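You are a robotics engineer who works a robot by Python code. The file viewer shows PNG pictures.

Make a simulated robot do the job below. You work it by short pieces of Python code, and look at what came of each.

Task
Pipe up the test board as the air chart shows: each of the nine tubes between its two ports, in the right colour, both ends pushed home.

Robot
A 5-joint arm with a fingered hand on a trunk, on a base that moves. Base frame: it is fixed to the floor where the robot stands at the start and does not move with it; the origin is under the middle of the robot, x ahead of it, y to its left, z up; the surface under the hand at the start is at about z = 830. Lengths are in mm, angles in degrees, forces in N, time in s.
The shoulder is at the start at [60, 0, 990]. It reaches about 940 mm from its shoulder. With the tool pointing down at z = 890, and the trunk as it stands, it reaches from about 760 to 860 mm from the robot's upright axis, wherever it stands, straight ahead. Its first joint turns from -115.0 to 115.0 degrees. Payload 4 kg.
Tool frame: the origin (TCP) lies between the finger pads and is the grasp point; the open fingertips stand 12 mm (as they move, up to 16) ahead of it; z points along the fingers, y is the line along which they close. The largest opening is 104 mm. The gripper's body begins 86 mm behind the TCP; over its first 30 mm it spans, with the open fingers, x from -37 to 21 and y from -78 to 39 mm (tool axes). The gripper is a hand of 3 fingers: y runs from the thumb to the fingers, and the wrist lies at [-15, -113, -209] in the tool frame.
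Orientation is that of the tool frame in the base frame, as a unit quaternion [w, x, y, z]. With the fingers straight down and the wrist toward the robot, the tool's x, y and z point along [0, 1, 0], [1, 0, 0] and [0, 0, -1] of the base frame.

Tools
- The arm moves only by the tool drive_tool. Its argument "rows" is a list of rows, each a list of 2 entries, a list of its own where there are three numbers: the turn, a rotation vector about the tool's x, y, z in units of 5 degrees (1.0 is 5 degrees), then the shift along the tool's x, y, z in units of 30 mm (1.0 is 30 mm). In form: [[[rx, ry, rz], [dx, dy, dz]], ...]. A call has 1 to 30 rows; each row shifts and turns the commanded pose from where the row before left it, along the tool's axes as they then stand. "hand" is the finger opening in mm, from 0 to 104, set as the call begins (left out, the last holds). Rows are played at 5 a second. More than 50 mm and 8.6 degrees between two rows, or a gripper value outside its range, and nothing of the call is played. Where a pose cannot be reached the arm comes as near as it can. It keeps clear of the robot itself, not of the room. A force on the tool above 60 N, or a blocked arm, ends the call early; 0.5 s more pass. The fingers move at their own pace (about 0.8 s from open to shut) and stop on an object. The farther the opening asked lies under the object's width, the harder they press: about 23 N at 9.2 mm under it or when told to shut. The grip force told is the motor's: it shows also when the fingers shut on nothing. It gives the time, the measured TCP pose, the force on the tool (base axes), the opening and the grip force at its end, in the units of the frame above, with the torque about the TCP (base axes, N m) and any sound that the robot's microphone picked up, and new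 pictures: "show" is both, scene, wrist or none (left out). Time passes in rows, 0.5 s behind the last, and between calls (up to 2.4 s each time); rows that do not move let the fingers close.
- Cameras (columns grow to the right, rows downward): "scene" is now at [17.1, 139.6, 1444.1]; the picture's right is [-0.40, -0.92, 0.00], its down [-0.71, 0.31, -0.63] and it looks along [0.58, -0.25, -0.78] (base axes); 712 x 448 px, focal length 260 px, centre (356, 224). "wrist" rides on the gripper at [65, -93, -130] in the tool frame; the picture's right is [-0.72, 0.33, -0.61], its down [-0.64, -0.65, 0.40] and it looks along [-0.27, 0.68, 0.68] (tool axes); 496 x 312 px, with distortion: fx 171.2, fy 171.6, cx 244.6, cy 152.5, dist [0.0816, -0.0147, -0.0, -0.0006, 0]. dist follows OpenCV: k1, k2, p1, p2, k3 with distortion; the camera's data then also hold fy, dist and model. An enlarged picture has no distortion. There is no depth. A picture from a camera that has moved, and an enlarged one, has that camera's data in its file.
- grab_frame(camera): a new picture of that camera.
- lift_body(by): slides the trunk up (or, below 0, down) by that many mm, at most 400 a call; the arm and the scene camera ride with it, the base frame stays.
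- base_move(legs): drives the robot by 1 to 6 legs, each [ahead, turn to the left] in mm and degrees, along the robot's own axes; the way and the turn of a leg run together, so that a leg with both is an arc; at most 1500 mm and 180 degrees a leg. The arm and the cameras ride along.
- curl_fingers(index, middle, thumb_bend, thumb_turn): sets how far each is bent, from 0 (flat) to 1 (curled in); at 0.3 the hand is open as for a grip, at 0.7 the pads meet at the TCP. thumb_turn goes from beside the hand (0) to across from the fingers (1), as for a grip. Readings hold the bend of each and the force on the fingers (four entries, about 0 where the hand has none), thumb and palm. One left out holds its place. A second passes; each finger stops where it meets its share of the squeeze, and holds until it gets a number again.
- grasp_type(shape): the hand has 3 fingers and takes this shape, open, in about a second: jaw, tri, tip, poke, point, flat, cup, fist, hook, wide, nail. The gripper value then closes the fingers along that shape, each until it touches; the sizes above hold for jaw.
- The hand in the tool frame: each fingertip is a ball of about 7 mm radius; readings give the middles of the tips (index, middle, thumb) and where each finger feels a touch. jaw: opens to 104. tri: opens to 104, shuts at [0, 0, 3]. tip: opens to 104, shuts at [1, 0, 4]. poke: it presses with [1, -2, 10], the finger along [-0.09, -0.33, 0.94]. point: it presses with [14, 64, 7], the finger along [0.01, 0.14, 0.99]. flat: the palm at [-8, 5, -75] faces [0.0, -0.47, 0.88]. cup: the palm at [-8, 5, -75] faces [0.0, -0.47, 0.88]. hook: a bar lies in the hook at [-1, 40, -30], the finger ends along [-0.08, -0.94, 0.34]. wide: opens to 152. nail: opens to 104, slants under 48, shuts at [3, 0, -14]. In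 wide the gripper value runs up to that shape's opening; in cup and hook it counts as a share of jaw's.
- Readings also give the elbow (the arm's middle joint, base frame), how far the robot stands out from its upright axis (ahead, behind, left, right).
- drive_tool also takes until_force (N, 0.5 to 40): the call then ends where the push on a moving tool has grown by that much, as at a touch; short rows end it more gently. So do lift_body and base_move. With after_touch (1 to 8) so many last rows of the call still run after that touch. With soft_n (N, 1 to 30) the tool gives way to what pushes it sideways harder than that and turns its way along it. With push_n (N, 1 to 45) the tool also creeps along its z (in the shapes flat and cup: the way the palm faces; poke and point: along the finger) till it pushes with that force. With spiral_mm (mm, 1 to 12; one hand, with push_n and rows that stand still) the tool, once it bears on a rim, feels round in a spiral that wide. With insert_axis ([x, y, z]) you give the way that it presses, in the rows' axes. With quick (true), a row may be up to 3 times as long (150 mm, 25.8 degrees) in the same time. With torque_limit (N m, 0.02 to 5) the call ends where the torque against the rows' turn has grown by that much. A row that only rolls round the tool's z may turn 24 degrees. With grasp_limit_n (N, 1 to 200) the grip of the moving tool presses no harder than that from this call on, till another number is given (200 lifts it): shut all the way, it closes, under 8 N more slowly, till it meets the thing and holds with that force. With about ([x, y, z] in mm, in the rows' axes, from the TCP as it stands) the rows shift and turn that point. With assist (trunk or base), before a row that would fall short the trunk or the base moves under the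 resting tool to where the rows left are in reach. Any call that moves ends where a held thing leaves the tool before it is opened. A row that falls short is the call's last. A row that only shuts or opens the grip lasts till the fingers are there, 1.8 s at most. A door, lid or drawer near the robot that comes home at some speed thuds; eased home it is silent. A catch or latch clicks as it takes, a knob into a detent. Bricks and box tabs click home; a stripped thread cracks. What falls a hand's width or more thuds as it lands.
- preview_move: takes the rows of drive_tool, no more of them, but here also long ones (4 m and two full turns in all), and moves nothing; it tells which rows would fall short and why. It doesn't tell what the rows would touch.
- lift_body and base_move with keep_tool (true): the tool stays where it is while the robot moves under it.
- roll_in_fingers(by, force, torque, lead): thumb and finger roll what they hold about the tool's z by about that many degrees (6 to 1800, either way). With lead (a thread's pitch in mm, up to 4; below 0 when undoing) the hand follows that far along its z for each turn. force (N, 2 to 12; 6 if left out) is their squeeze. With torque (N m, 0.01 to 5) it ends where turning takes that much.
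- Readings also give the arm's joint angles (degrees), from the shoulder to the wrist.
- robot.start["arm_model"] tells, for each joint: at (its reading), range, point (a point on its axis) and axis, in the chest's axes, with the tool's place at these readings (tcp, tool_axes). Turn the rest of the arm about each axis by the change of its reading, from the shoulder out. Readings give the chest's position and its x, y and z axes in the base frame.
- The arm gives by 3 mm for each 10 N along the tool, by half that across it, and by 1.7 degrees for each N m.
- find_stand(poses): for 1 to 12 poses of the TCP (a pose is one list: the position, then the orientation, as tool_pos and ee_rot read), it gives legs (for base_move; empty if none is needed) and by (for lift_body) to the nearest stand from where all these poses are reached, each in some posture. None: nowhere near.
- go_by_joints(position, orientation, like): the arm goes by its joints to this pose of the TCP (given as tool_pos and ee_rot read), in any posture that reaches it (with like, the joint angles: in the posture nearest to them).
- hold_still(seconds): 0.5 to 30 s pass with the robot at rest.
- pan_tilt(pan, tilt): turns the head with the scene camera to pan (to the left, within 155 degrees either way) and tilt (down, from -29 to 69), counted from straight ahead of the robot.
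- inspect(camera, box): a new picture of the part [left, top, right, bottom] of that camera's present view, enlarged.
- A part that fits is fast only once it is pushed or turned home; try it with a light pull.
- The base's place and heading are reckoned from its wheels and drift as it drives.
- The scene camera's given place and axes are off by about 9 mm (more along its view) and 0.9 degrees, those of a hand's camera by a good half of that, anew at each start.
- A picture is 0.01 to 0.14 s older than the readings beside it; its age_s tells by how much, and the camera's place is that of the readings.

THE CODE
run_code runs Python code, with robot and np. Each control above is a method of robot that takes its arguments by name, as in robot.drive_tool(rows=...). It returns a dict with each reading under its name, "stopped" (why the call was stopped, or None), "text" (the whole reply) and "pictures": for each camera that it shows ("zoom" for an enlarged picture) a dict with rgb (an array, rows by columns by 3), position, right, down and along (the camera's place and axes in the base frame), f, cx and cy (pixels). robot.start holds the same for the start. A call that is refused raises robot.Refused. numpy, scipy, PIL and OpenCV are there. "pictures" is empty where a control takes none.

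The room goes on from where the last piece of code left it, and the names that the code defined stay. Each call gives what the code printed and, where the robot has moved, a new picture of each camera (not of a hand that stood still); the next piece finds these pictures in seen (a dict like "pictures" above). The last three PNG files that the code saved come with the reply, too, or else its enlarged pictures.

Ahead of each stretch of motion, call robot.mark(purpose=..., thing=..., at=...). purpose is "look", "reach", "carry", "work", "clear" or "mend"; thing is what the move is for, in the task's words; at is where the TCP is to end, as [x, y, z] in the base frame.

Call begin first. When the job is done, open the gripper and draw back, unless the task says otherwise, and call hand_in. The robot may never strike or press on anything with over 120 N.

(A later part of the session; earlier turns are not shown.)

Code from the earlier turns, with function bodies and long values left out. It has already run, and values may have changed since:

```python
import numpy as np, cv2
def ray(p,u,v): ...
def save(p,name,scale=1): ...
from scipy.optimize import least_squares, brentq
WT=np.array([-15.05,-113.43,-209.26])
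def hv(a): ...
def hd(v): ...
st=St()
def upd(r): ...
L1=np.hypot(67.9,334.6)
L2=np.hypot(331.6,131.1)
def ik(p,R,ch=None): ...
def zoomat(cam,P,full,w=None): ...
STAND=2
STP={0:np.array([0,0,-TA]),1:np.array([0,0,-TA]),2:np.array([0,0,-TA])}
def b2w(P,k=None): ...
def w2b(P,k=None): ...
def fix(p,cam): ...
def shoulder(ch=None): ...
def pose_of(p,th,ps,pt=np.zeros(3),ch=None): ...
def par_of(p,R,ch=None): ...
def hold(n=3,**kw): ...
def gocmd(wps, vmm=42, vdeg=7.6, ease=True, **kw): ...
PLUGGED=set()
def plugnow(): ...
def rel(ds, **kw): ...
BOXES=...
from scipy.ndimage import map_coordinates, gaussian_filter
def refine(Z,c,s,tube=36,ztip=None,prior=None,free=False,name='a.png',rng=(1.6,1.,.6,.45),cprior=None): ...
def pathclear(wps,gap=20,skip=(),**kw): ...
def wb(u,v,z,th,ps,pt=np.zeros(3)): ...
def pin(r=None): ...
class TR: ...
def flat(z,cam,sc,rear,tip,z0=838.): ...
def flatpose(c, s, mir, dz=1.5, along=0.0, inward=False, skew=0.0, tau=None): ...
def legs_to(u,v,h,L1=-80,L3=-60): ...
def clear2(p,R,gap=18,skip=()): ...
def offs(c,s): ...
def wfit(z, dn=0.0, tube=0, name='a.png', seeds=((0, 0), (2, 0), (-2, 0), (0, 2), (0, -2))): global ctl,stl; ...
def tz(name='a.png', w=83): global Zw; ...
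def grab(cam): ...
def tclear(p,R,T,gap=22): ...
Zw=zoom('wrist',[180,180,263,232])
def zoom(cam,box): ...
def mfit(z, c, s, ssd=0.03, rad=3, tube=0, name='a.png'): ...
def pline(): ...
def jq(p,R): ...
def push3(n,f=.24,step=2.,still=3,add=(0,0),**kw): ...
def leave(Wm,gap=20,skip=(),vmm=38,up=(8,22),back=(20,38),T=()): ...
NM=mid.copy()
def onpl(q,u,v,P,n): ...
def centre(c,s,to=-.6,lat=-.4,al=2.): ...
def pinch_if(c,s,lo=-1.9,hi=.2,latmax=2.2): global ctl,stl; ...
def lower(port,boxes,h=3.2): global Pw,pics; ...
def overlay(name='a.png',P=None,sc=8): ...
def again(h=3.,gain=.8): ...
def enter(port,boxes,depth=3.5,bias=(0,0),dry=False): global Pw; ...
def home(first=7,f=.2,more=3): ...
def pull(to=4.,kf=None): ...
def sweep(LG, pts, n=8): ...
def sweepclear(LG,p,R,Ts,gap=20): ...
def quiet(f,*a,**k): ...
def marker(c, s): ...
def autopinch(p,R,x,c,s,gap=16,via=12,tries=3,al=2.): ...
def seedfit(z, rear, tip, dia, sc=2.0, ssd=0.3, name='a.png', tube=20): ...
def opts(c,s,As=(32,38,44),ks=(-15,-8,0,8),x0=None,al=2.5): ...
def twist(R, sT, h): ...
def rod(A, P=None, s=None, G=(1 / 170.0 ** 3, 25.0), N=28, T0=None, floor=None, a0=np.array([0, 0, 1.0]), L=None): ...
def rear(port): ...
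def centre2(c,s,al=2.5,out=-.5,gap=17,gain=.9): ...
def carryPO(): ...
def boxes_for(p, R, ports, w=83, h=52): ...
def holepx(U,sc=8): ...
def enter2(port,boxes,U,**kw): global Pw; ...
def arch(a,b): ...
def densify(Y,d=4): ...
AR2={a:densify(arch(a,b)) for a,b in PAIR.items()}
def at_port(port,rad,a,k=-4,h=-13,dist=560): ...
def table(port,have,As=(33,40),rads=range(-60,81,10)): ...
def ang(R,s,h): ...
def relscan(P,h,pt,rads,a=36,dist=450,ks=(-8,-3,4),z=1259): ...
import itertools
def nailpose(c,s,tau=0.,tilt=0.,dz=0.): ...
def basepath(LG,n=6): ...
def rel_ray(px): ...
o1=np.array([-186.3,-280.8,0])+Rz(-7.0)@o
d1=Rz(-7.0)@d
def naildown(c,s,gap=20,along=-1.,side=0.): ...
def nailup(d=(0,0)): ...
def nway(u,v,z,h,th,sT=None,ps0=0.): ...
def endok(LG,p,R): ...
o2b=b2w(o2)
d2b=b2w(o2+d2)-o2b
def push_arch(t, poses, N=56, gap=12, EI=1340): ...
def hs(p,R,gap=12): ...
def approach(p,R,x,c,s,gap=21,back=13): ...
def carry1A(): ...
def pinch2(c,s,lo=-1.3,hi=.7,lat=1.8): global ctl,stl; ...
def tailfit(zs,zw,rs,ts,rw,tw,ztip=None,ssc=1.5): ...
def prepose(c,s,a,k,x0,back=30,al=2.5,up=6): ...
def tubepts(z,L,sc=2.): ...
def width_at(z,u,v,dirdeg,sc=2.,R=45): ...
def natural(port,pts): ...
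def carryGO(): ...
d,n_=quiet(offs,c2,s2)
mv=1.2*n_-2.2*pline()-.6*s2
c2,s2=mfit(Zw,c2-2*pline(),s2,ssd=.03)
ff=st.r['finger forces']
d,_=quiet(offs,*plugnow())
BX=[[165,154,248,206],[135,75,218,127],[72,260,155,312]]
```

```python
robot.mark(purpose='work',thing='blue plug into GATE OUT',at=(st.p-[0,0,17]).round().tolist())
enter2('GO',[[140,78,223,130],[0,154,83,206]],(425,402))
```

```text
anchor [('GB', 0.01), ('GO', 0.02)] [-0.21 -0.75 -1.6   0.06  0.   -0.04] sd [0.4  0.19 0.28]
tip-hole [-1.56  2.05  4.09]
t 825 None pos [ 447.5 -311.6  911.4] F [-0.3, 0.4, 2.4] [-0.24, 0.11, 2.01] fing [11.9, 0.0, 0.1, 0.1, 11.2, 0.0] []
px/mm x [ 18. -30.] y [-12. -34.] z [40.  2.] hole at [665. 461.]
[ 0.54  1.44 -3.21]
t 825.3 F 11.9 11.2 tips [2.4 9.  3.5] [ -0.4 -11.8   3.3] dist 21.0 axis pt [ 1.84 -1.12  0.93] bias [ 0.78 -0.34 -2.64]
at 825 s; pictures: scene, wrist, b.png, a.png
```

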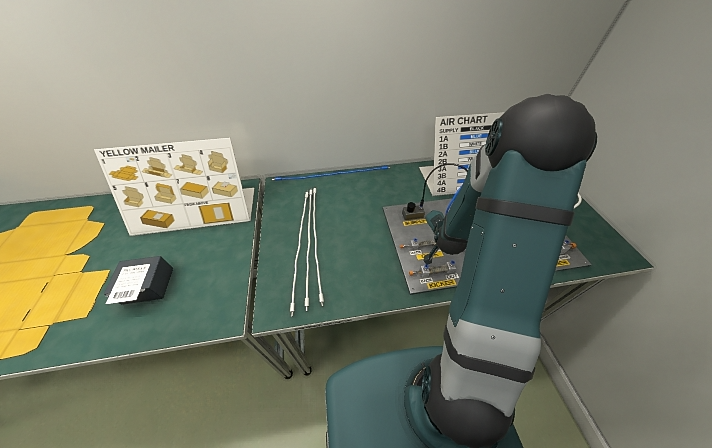

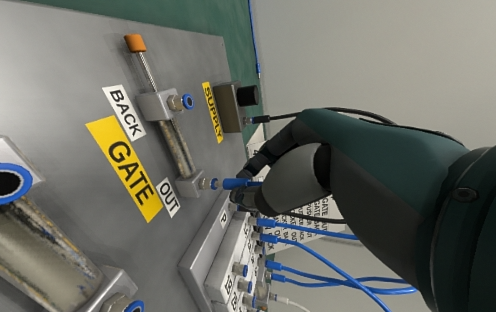

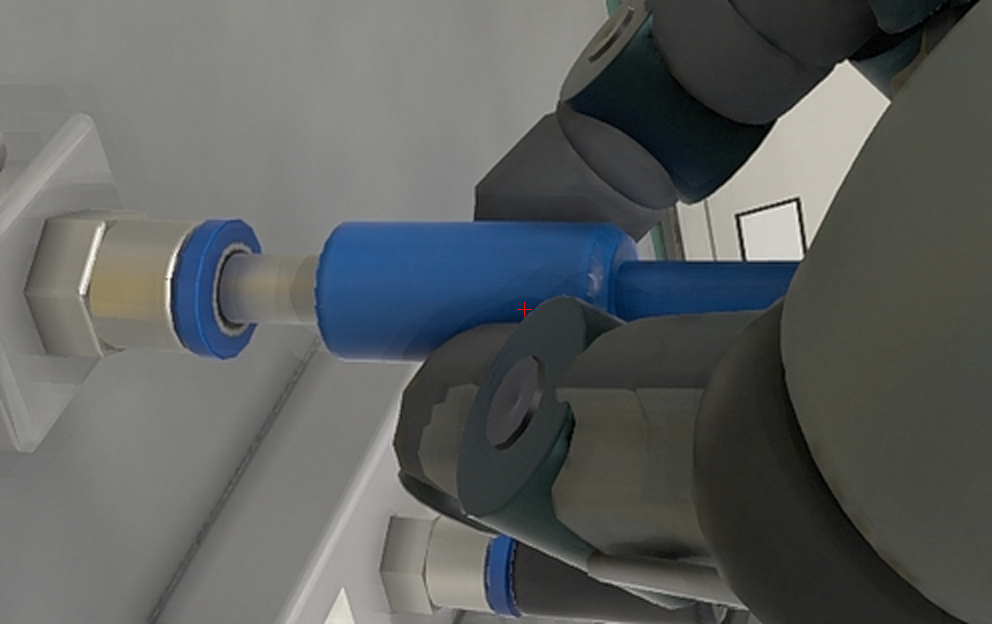

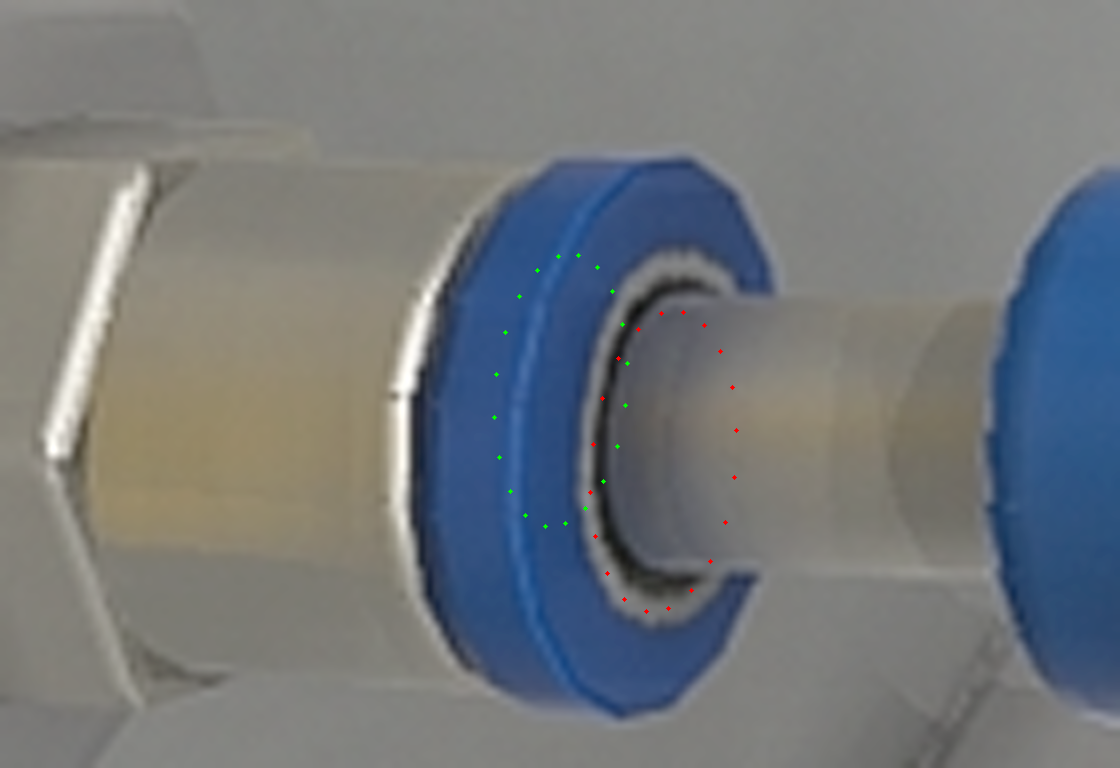

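```python
def snapped(r): return any('snap' in l for l in r['text'].split('\n') if 'heard' in l)
def home2(first=7,lean=.35):
    uy=st.R[:,1]*[1,1,0];uy/=np.linalg.norm(uy)
    ok=push3(first,f=.12,add=tuple(-uy[:2]*lean),hand=0,grasp_limit_n=22)
    for i in range(3):
        F=np.array(st.r['mean force']);sd=F@uy;ux=np.array([-uy[1],uy[0],0]);sx=F@ux
        if ok or F[2]<4 or abs(sx)>3.5 or sd>5.5: break
        dz=1.6 if F[2]<16 else (.6 if F[2]<19 else 0);dl=np.clip((.22*F[2]-sd)*.35,0,1.)
        ok=snapped(rel([-uy*dl+ux*sx*.15+[0,0,-dz]]*3+[[0,0,0]]*3))
    tz('b.png');pin();print('snap' if ok else 'NO SNAP');return ok
ok=home2()
```

```text
t 827 None pos [ 446.1 -310.6  903.3] F [2.6, -1.0, 14.3] [2.88, -0.79, 13.95] fing [23.7, 0.0, 0.0, 0.0, 19.9, 0.1] []
t 829 None pos [ 445.7 -310.6  898. ] F [3.5, -0.4, 12.1] [3.28, 0.24, 12.41] fing [23.9, 0.0, 0.0, 0.0, 19.4, 0.0] ['heard: snap']
t 828.7 F 23.9 19.4 tips [1.1 9.3 3.9] [-4.5 -8.7  1.8] dist 19.0 axis pt [0.24 0.06 3.37] bias [ 1.98 -0.68  0.64]
snap
at 829 s; pictures: scene, wrist, b.png
```

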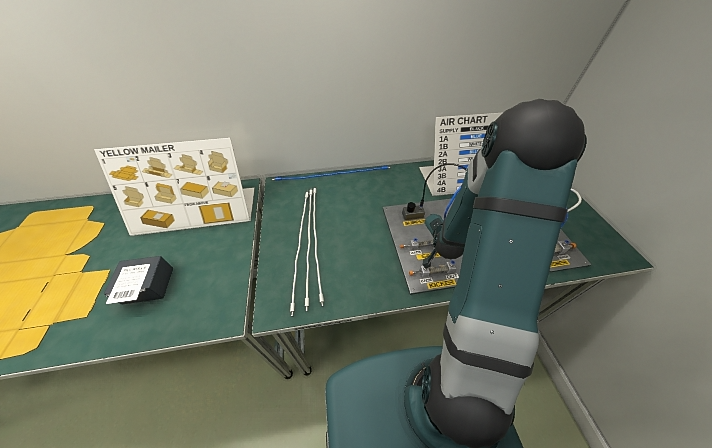

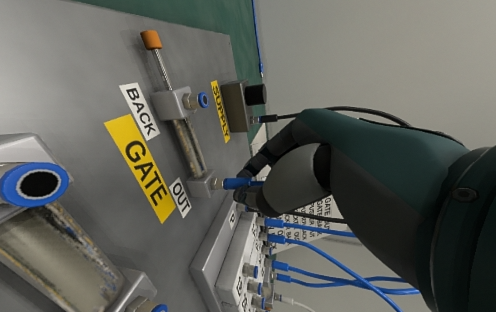

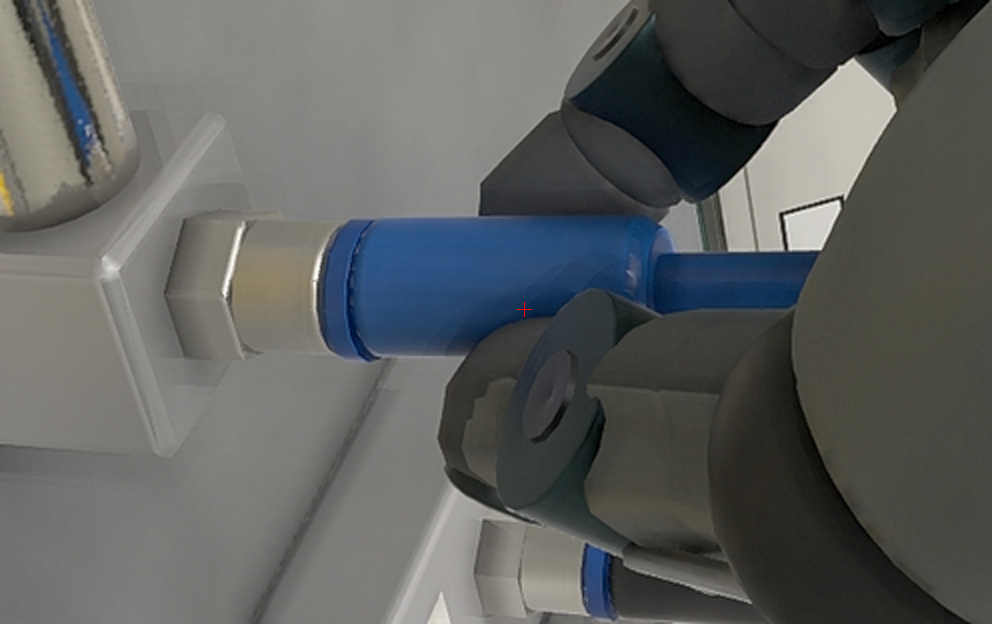

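```python
def pull2(to=3.8,kf=1.75):
    F=np.array(st.r['mean force']);d=(F[2]+to)/kf;side=F*[1,1,0]*.85
    r=rel([side/5+[0,0,d/5]]*5+[[0,0,0]]*3)
    if r['mean force'][2]>-2: r=rel([[0,0,(r['mean force'][2]+to)/3.2/2]]*2+[[0,0,0]]*3)
    tz('b.png');return r['mean force'][2]
print(pull2());PLUGGED.add('GO')
za=zoom('scene',[330,135,448,209]);save(za,'a.png',1.5)
```

```text
t 830 None pos [ 446.2 -310.7  900.2] F [-0.5, -1.6, -5.4] [-0.6, -1.06, -3.83] fing [20.8, 0.0, 0.0, 0.1, 20.6, 0.0] []
-3.83
at 830 s; pictures: scene, wrist, b.png, a.png
```

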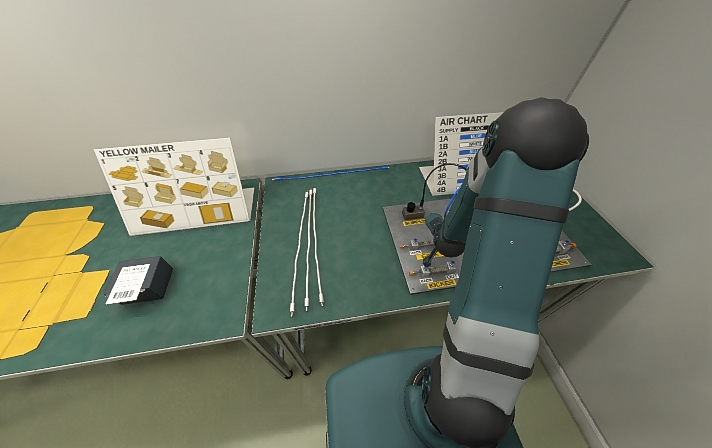

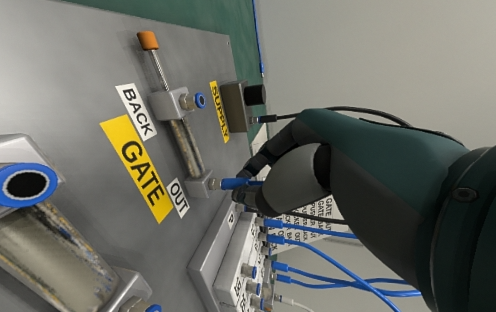

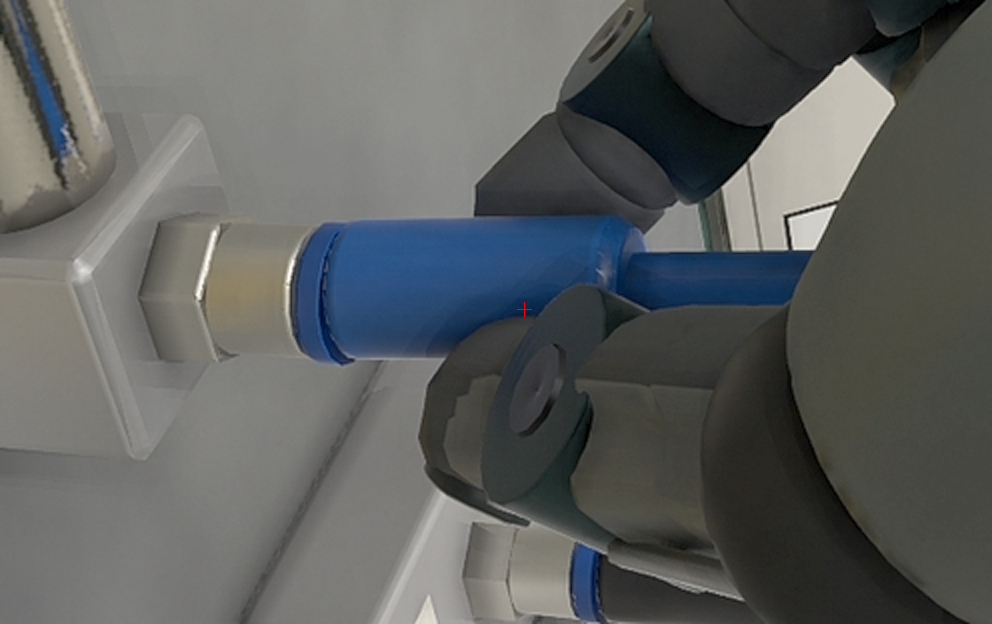

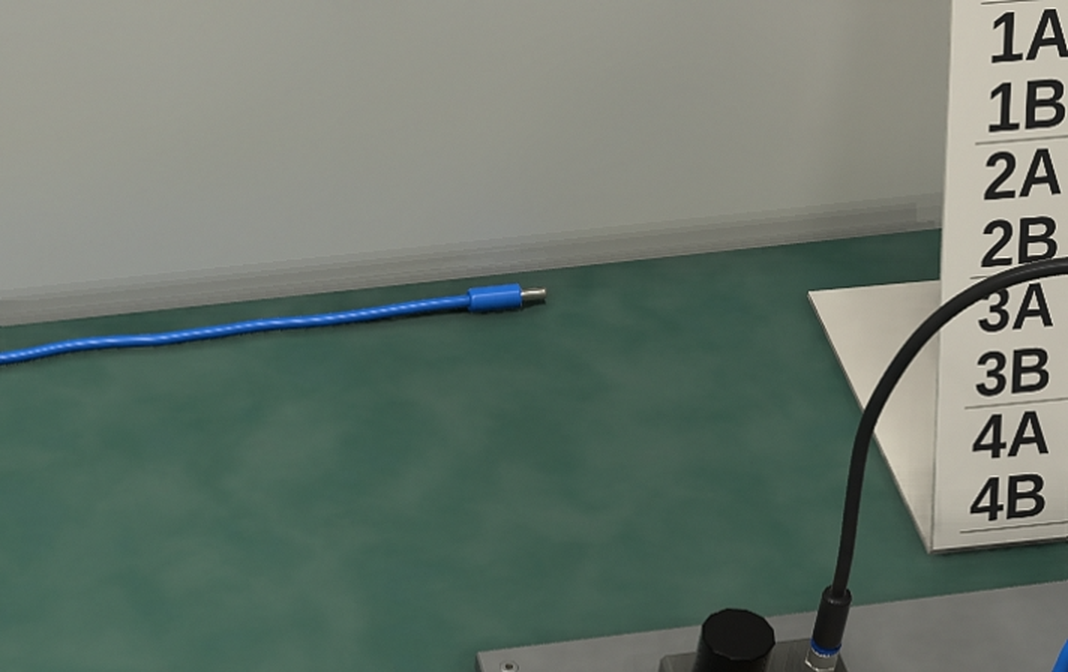

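```python
cb,sb=flat(za,'scene',1.5,(470,300),(546,295))
zc=zoom('scene',[560,10,678,84]);im=zc['rgb'].astype(float).mean(2);qc=fix(zc,'scene');save(zc,'b.png',1.5)
rows=[];
for y in range(20,430,40):
    r_=gaussian_filter(im[y-2:y+3].mean(0),1.5);bg=gaussian_filter(r_,14);k=np.argmin((r_-bg)[30:-30])+30
    if (r_-bg)[k]<-3: o,d=ray(qc,k,y);rows.append((b2w(o),b2w(o+d)-b2w(o)))
print([round(hd(d),2) for o,d in rows]);o3=rows[0][0];d3=hv(np.median([hd(d) for o,d in rows]))
for (oa,da),(ob,db) in itertools.combinations([(o1,d1),(o2b,d2b),(o3,d3)],2):
    t=np.linalg.solve(np.c_[da[:2],-db[:2]],(ob-oa)[:2]);print((oa+t[0]*da)[:2].round(),round(hd(da)),round(hd(db)))
```

```text
len 38.9 board [ 916.4  -229.18  838.  ] hd base -97 rel radial -85 dist 907
[np.float64(-48.34), np.float64(-48.34), np.float64(-48.35), np.float64(-48.35), np.float64(-48.34), np.float64(-48.33), np.float64(-48.35), np.float64(-48.34), np.float64(-48.34), np.float64(-48.35), np.float64(-48.34)]
[  967. -1028.] -40 -29
[  944. -1008.] -40 -48
[  956. -1022.] -29 -48
at 830 s; pictures: b.png
```

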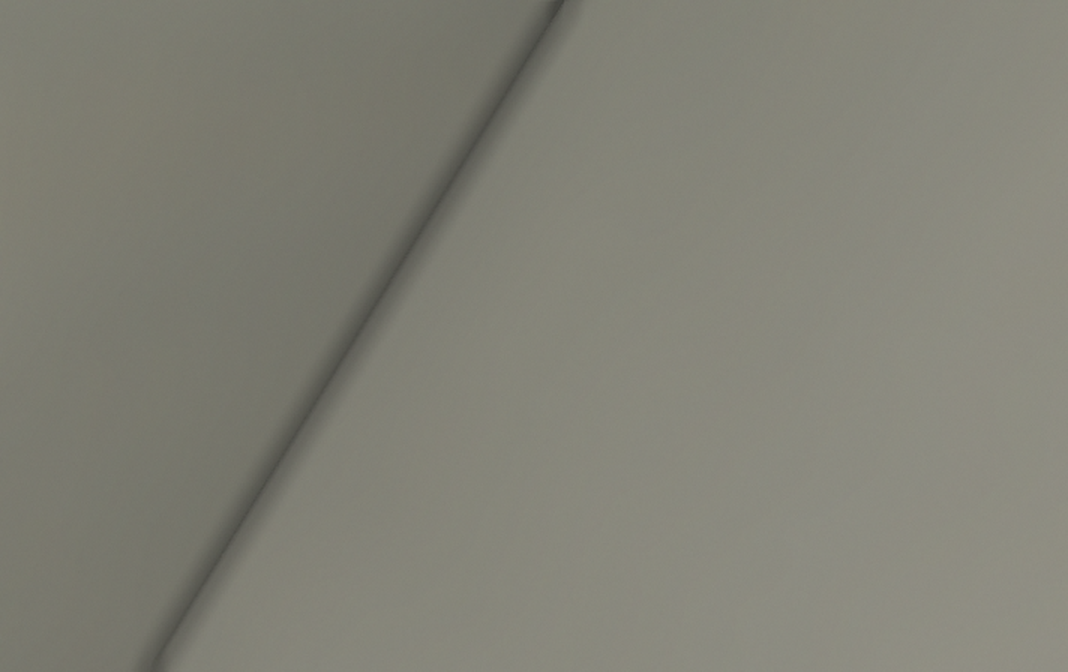

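```python
BOXES.append(([950,-1100,0],[1100,2000,2000]))
Wm=[wb(500,-200,965,45,-28),wb(560,-150,955,50,-10)]
robot.mark(purpose='clear',thing='blue tube 1A–GATE OUT',at=Wm[-1][:3].round().tolist())
r=leave(Wm,gap=24,skip=('GO',),T=[AR2['1A'],AR2['P']])
z0=zoom('scene',[405,165,523,239]);save(z0,'a.png',1.5)
if r is not None:
    robot.mark(purpose='reach',thing='blue tube for 3A–KICKER OUT',at=cb.round().tolist())
    LG=[[92,0]];basepath(LG);sweepclear(LG,st.p,st.R,[AR2['P']]);r=upd(robot.base_move(legs=LG));print(r['stopped'],st.base);r=upd(robot.grasp_type(shape='nail'));st.cmd=None;print(st.r['fingertips'],b2w(st.p))
```

```text
n 8 all ok True qmin [  5.  20.   0. 118.   0. -40. -46.] qmax [ 21.  31.   0. 138.   0.  -6. -10.]
[42.5, 75.8, 75.2, 68.0, 70.6, 83.9, 97.8, 99.0]
[9, 14, 34, 63, 95, 108, 115, 118]
[94, 106, 110, 113, 116, 118, 121, 122]
t 831 None pos [ 447.5 -310.7  899.8] F [-0.3, 0.7, 0.5] None fing [0.0, 0.0, 0.0, 0.1, 0.0, 0.0] []
t 834 stop None pos [ 543.1 -158.   956. ] err [-0.36 -1.18  1.  ] rot err 0.6 F [-0.1, 0.3, -0.2] gap 25.3 grip 0.0
chest front u 223 legs [17, 119, 493] end (array([ 52.69, -97.1 ]), np.float64(-0.990740120782533))
tubes [121, 120, 120, 113]
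tcp [[588, -151], [623, -151], [657, -152]]
None [ 36.6 -79.2  -4. ]
[[0.7, 57.5, 2.6], [-9.8, -2.7, -47.9], [0.1, -59.2, 2.6]] [ 652.86 -153.35  956.1 ]
at 836 s; pictures: scene, wrist, a.png
```

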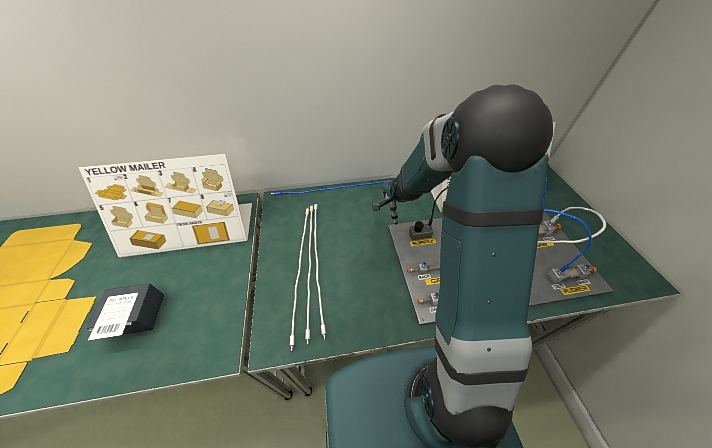

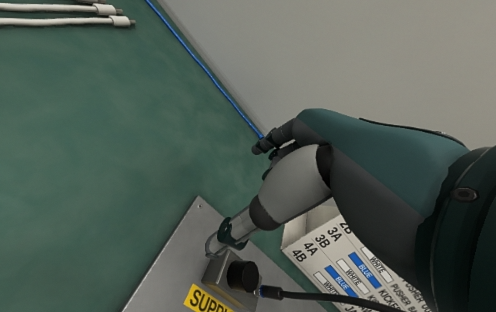

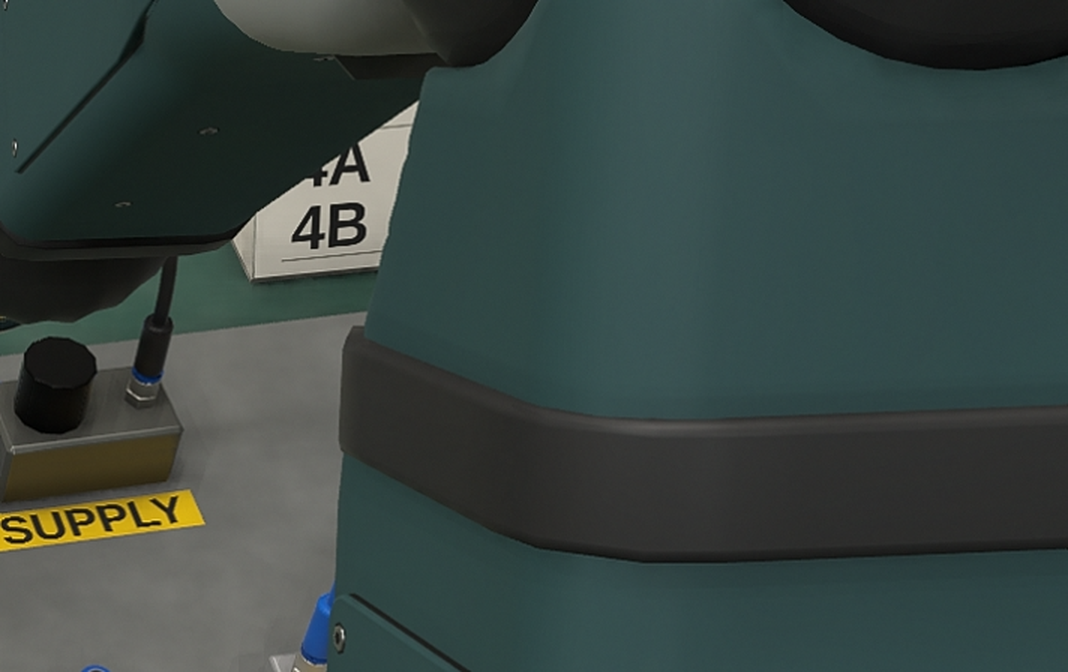

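```python
FI=np.array([.7,57.5,2.6])
def downpose(P,pt,ps=0.):
    # tool y level, tool point pt at P
    th=brentq(lambda t:pose_of(P,t,ps,pt)[1][2,1],30,75);return (*pose_of(P,th,ps,pt),np.array([th,ps]))
Pi=w2b(np.array([930.5,-226,866.]));p,R,x=downpose(Pi,FI,-4);print(x,b2w(p),jq(p,R),hd(R[:,1])+STP[STAND][2])
W=[wb(790,-200,915,52,-6),np.r_[p,x]];P=pathclear(W,104);print([tclear(a,b,AR2['P'],104)[0] for a,b in P])
gocmd(W);hold(1);g=grab('wrist');zw=zoomat('wrist',cb,fix(g,'wrist'));save(zw,'b.png',2)
```

```text
[52.93 -4.  ] [ 873.32 -219.88  868.63] (True, [9, 72, 48, 23, -4]) -6.698214282549863
n 8 all ok True qmin [  6.  31.   0.  48.   0.  -3. -10.] qmax [  9.  72.   0. 113.   0.  23.  -4.]
[83.2, 71.4, 73.3, 75.1, 61.8, 37.0, 13.5, 2.7]
[98, 86, 84, 85, 91, 101, 113, 120]
t 838 stop None pos [ 852.2 -244.2  869.6] err [-0.34 -0.61  0.97] rot err 0.3 F [0.5, 0.0, -0.3] gap 99.1 grip 0.0
t 838 None gap 99.1 grip 0.1 [0.0, 0.0, 0.1, 0.0, 0.1, 0.0] [[0.4, 58.0, 2.2], [-9.8, -2.7, -47.9], [0.1, -59.2, 2.6]] None [-0.55, -0.09, -0.15]
at 838 s; pictures: scene, wrist, b.png
```

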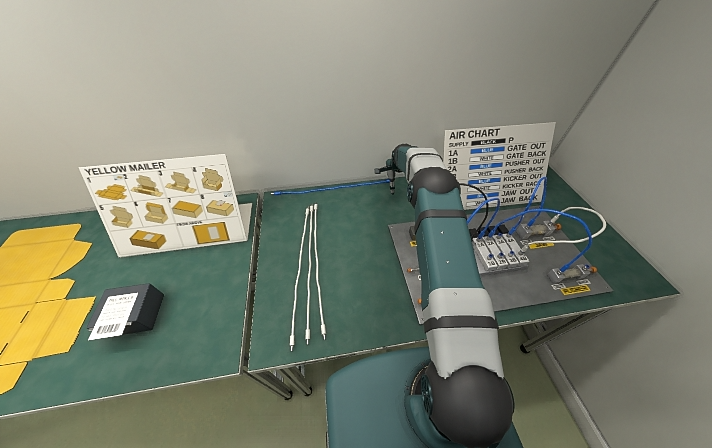

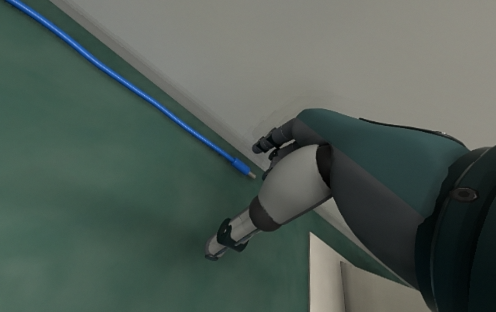

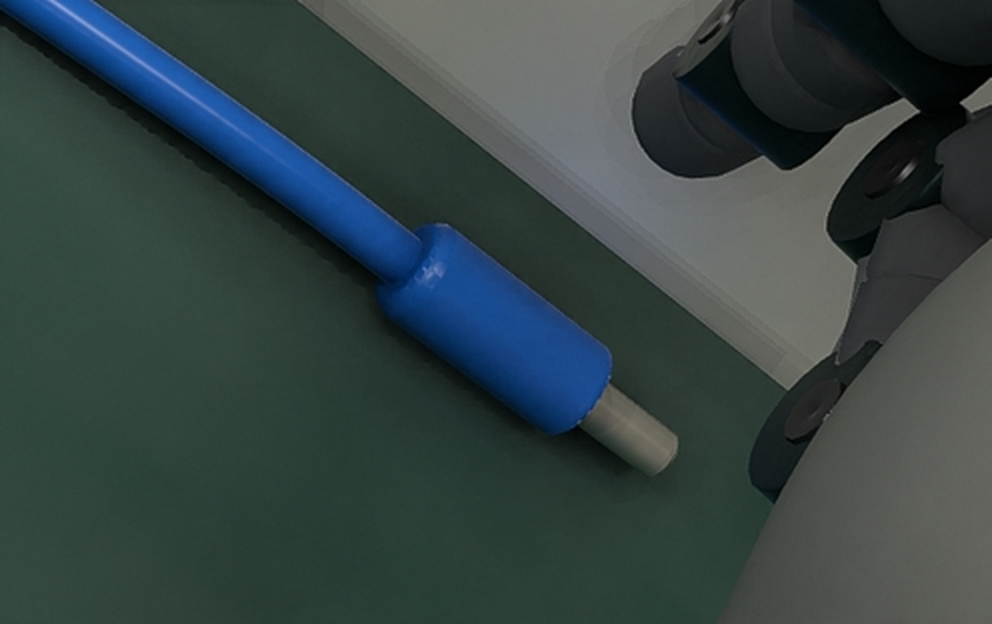

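```python
c,s=flat(zw,'wrist',2,(405,262),(667,457));c,s,_=refine({'wrist':zw},c,s,tube=15,ztip=832,name='a.png',ssd=.05);F=np.array(st.r['fingertips']);I=st.p+st.R@F[0];print(b2w(c),b2w(I))
e=np.cross(s,[0,0,1.]);e*=np.sign(e@hv(0));e/=np.linalg.norm(e);T=c-6*s+e*15.5;T[2]=841;d=T-I;print(d)
if np.hypot(d[0],d[1])<8 and b2w(T)[0]<935:
    robot.mark(purpose='work',thing='blue tube for 3A–KICKER OUT, draw it off the wall',at=(st.p+d-e*32).round().tolist())
    rel([d*[.7,.7,.3],d*[.3,.3,.45],d*[0,0,.25]]+[-e*4,-e*7,-e*8,-e*8,-e*5]+[e*3+[0,0,6],e*5+[0,0,10]]);hold(1)
    g=grab('wrist');zw=zoomat('wrist',c-e*29,fix(g,'wrist'));save(zw,'b.png',2)
```

```text
len 39.9 board [ 914.56 -228.49  838.  ] hd base -93 rel radial -81 dist 815
cost 10 n [65] c [ 892.84 -253.96  838.49] hd -92 pitch -2 sd [0.33 0.26 0.41] [0.6 0.6] 
[ 914.13 -228.04  838.49] [ 930.38 -226.37  867.23]
[ -0.62   4.68 -26.23]
t 840 None pos [ 825.7 -238.   858. ] F [1.1, -0.5, 0.1] None fing [0.0, 0.1, 0.1, 0.0, 0.0, 0.0] []
t 841 None gap 99.1 grip 0.1 [0.1, 0.1, 0.0, 0.0, 0.0, 0.1] [[0.4, 58.0, 2.2], [-9.8, -2.7, -47.9], [0.1, -59.2, 2.6]] None [0.13, -0.19, 0.32]
at 841 s; pictures: scene, wrist, a.png, b.png
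```

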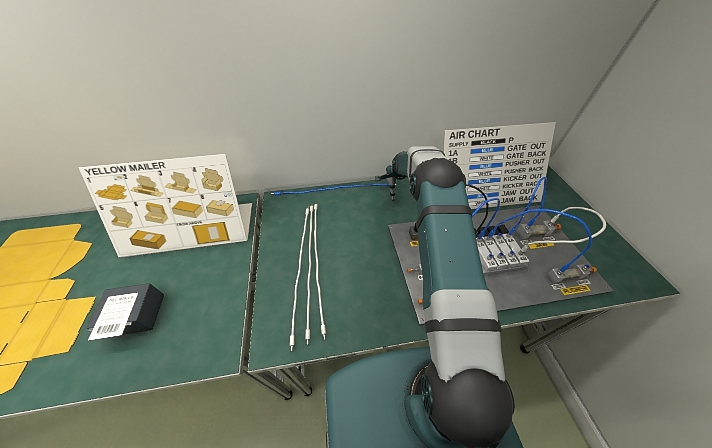

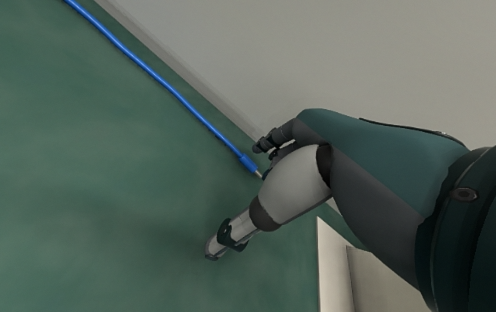

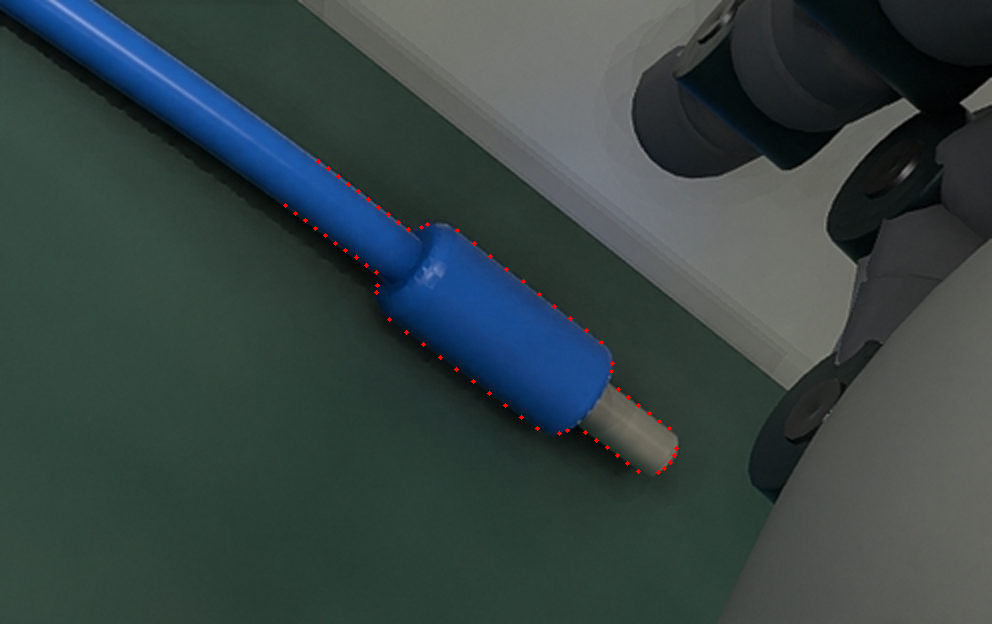

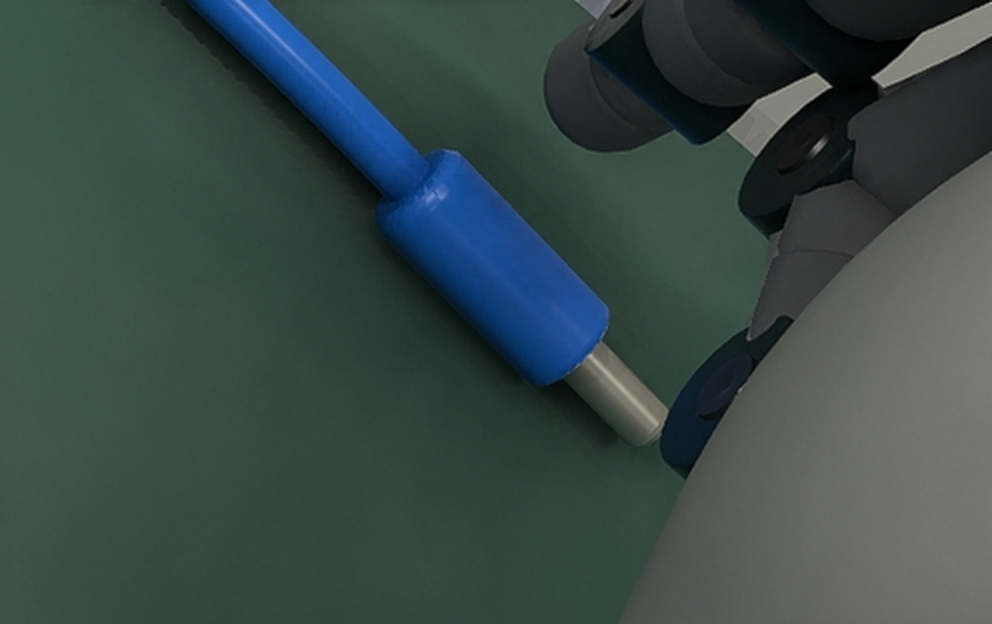

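```python
c,s=flat(zw,'wrist',2,(412,188),(655,430));cb,sb,_=refine({'wrist':zw},c,s,tube=15,ztip=832,name='a.png',ssd=.05);print(b2w(cb),hd(sb)+STP[STAND][2])
sb=sb*[1,1,0];sb/=np.linalg.norm(sb);p,R,tau,sk=flatpose(cb,sb,False);pg=cb-R@NM;x=np.array(par_of(pg,R));print(tau,x,jq(pg,R),np.linalg.norm(pg+R@WT-shoulder()),R.T@sb,clear2(pg+[0,0,20],R,24))
```

```text
len 39.0 board [ 889.66 -226.12  838.  ] hd base -102 rel radial -90 dist 790
cost 6 n [65] c [ 868.74 -250.36  837.95] hd -102 pitch -1 sd [0.42 0.33 0.48] [0.8 0.7] 
[ 889.87 -225.76  837.95] -98.62634172539734
-0.4425766959563382 [50.16  0.66] (True, [9, 81, 39, 21, 1]) 679.7175012884319 [-1.    0.04 -0.01] (-2.9, 8.1, [3.0, 43.0, -31.0])
at 841 s; pictures: a.png
```

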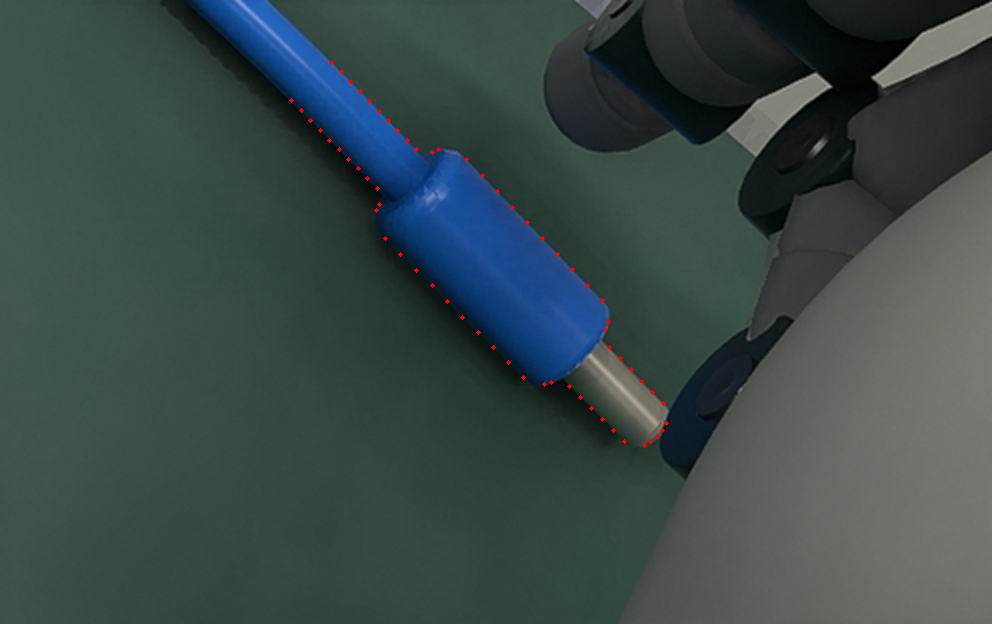

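```python
robot.mark(purpose='reach',thing='blue tube for 3A–KICKER OUT',at=pg.round().tolist());st.cmd=None
gocmd([np.r_[st.p*.8+pg*.2+[0,0,5],x],np.r_[pg+[0,0,24],x]],vmm=9,hand=22,grasp_limit_n=8);print(st.r['fingertips'])
g=grab('wrist');zw=zoomat('wrist',cb,fix(g,'wrist'));c,s,_=refine({'wrist':zw},cb,sb,tube=15,ztip=832,name='a.png',ssd=.03,rng=(2.5,1.6,1.,.6,.45));print(c-cb)
if np.linalg.norm(c-cb)<3: cb=c
r=naildown(cb,sb,gap=22,side=-.5,along=0.)
if r['stopped']: nailup()
```

```text
t 843 stop None pos [ 872.9 -251.9  846.8] err [ 2.36  1.31 -0.38] rot err 0.1 F [0.7, 0.0, 0.3] gap 25.1 grip 3.0
[[1.9, 18.1, -14.1], [-7.6, -3.7, -47.6], [1.8, -21.0, -15.6]]
cost 6 n [38] c [ 870.75 -251.27  838.31] hd -102 pitch -1 sd [0.29 0.4  0.43] [1.  1.2] 
[ 2.01 -0.91  0.37]
t 844 None pos [ 871.6 -254.6  831. ] F [0.6, 0.1, 0.0] None fing [0.0, 0.1, 0.0, 0.0, 0.1, 0.0] []
rest [-0.9   0.95 -7.22]
t 846 stopped in row 6: the force on the tool changed by as much as was asked; the commanded pose now lies on the row's line, as far along as the tool got pos [ 870.5 -253.3  823.6] F [-0.1, 0.2, 1.8] None fing [0.0, 0.0, 0.0, 0.0, 1.0, 0.1] []
[array([ 909.56, -229.22,  838.73]), array([ 872.88, -223.04,  837.55])]
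t 848 None gap 7.5 grip 5.2 [5.5, 0.0, 0.0, 0.0, 6.2, 0.1] [[3.6, 8.4, -14.2], [-9.0, -3.4, -57.4], [3.5, -13.9, -15.9]] [[4.3, 4.8, -13.0], None, [2.6, -8.3, -13.9]] [-0.68, -0.77, 3.1]
t 850 None pos [ 870.5 -253.2  853.7] F [0.6, 0.5, 1.1] None fing [7.7, 0.0, 0.0, 0.1, 7.5, 0.0] []
t 849.5 F 7.7 7.5 tips [  3.6   7.6 -14.1] [  1.8 -13.4 -14.8] dist 21.1 axis pt [  2.6   -2.18 -12.75] bias [-0.11  0.15  1.89]
5.5
at 849 s; pictures: scene, wrist, a.png, b.png
```

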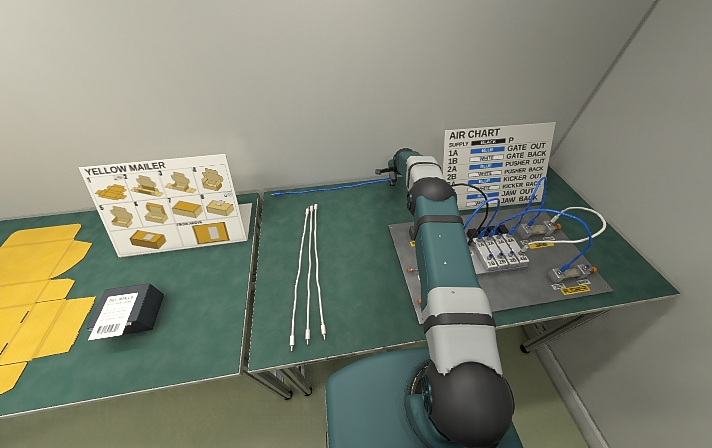

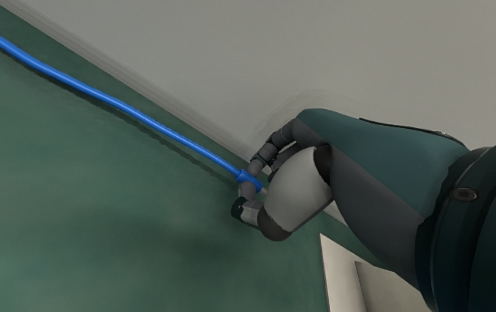

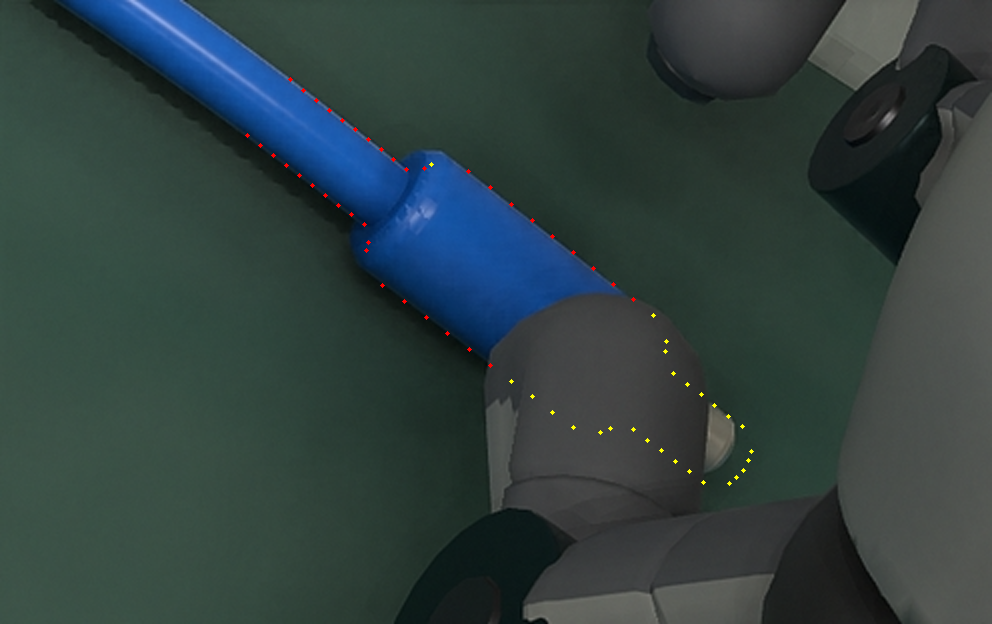

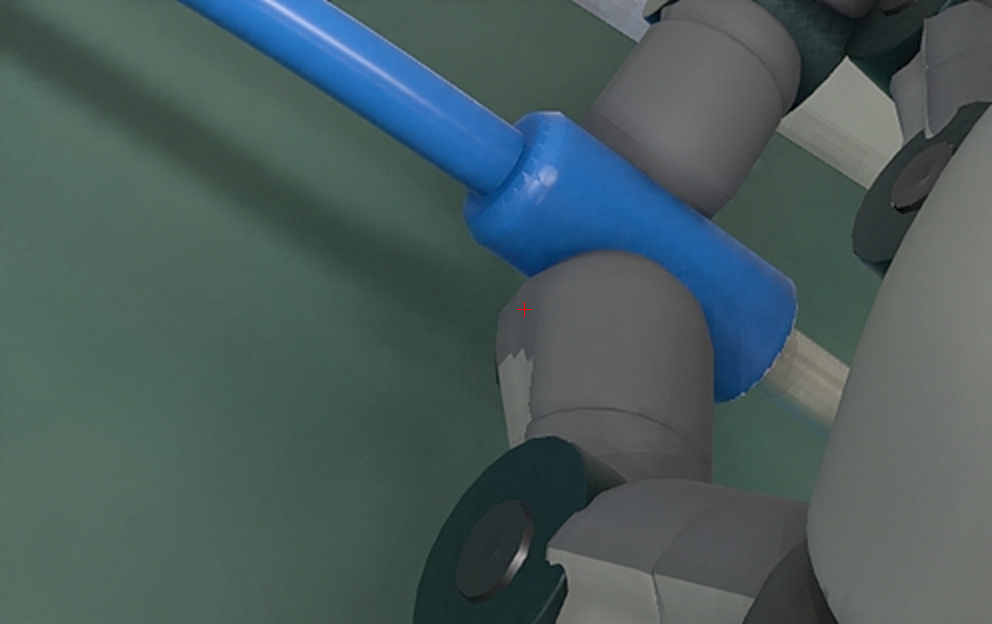

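```python
def armpts(p,R):
    sh=shoulder();w=p+R@WT;d=w-sh;D=np.linalg.norm(d);e=d*[1,1,0];rho=np.linalg.norm(e);e/=rho
    a1=np.arctan2(d[2],rho)+np.arccos(np.clip((L1**2+D**2-L2**2)/(2*L1*D),-1,1));el=sh+L1*(np.cos(a1)*e+np.sin(a1)*np.array([0,0,1.]))
    return np.array([b2w(a+(b-a)*t) for a,b in ((sh,el),(el,w)) for t in np.linspace(0,1,12)])
def armclear(P,T): return [int(np.linalg.norm(armpts(p,R)[:,None]-T[None],axis=2).min()-58) for p,R in P]
SN=np.array([-.97,0,-.24]);SN/=np.linalg.norm(SN)
W=[nway(878,-238,935,-99,51),nway(848,-300,1005,-102,54),nway(760,-255,1008,-113,66,ps0=10),nway(620,-150,985,-135,82,ps0=40),nway(480,-72,945,-158,90,ps0=70),nway(378,-40,915,-170,90,ps0=90)]
print([w[3:].round() for w in W]);st.cmd=None;P=pathclear(W,12,vmm=34,vdeg=5.5)
TA=np.r_[AR2['P'],AR2['1A']];print('arm',armclear(P,TA));print('hand',[tclear(a,b,TA,12)[0] for a,b in P])
CH=np.array([[712+.648*(z-833),-385,z] for z in range(833,1110,5)]);print('chart',[tclear(a,b,CH,12)[0] for a,b in P[:12]],armclear(P[:12],CH))
LG=legs_to(-105,-555,40,-130,-110);print(np.round(LG,1));basepath(LG);print(endok(LG,*P[-1]))
```

```text
[array([51., -4.]), array([54., -5.]), array([66., 12.]), array([82., 43.]), array([90., 76.]), array([90., 96.])]
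n 24 all ok False qmin [-8. 15.  0. 44.  0. 16. -5.] qmax [ 15.  74.   0. 150.   0.  39.  96.]
[13.4, 18.8, 26.0, 32.7, 41.7, 55.9, 65.1, 72.8, 81.7, 92.4, 107.4, 102.1, 91.6, 87.9, 87.9, 90.7, 98.3, 97.7, 88.8, 80.0, 71.1, 61.9, 54.8, 51.5]
arm [68, 82, 93, 99, 105, 111, 116, 119, 120, 119, 117, 116, 118, 122, 128, 137, 149, 164, 168, 175, 185, 198, 210, 216]
hand [120, 125, 131, 135, 140, 136, 127, 119, 107, 96, 87, 81, 80, 75, 73, 81, 99, 123, 144, 150, 161, 178, 194, 202]
chart [110, 108, 104, 89, 66, 56, 63, 75, 90, 108, 130, 153] [127, 134, 138, 138, 140, 154, 170, 185, 201, 218, 235, 253]
[[-130.    86.9]
 [-280.5    0. ]
 [-110.   -46.1]]
chest front u 225 legs [57, 104, 149] end (array([-105.27, -555.28]), np.float64(40.0))
[(True, 144), (True, 136), (True, 129), (True, 123), (True, 119), (True, 112), (True, 104), (True, 93), (True, 90), (True, 85), (True, 78), (True, 69)]
at 849 s; pictures: none, as the robot has not moved
```

```python
W[-1]=nway(402,-42,915,-168,90,ps0=90);P=pathclear(W,12,vmm=34,vdeg=5.5);o=endok(LG,*P[-1]);print(o)
if all(k for k,_ in o) and all(ik(*a)[2] for a in P):
    robot.mark(purpose='carry',thing='blue tube for 3A–KICKER OUT, to the bench edge for a regrip',at=W[-1][:3].round().tolist())
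    gocmd(W,vmm=34,vdeg=5.5);pin();tz('b.png')
```

```text
n 24 all ok True qmin [-7. 17.  0. 44.  0. 18. -5.] qmax [ 15.  74.   0. 145.   0.  39.  93.]
[13.4, 18.5, 25.5, 32.0, 40.2, 54.8, 63.6, 71.1, 79.4, 89.1, 102.1, 105.2, 94.3, 88.4, 88.3, 88.7, 93.5, 102.7, 94.3, 85.2, 75.6, 64.6, 55.7, 51.5]
[(True, 139), (True, 132), (True, 124), (True, 118), (True, 114), (True, 108), (True, 99), (True, 89), (True, 85), (True, 80), (True, 73), (True, 63)]
t 855 stop None pos [390.9 -31.6 901.9] err [ 1.85  1.25 -0.22] rot err 0.4 F [-0.5, 0.3, 0.6] gap 5.0 grip 8.2
t 854.6 F 7.1 6.6 tips [  3.6   8.1 -13.9] [  1.8 -13.4 -14.8] dist 21.6 axis pt [  2.82  -2.82 -11.56] bias [0.14 0.26 2.88]
at 855 s; pictures: scene, wrist, b.png
```

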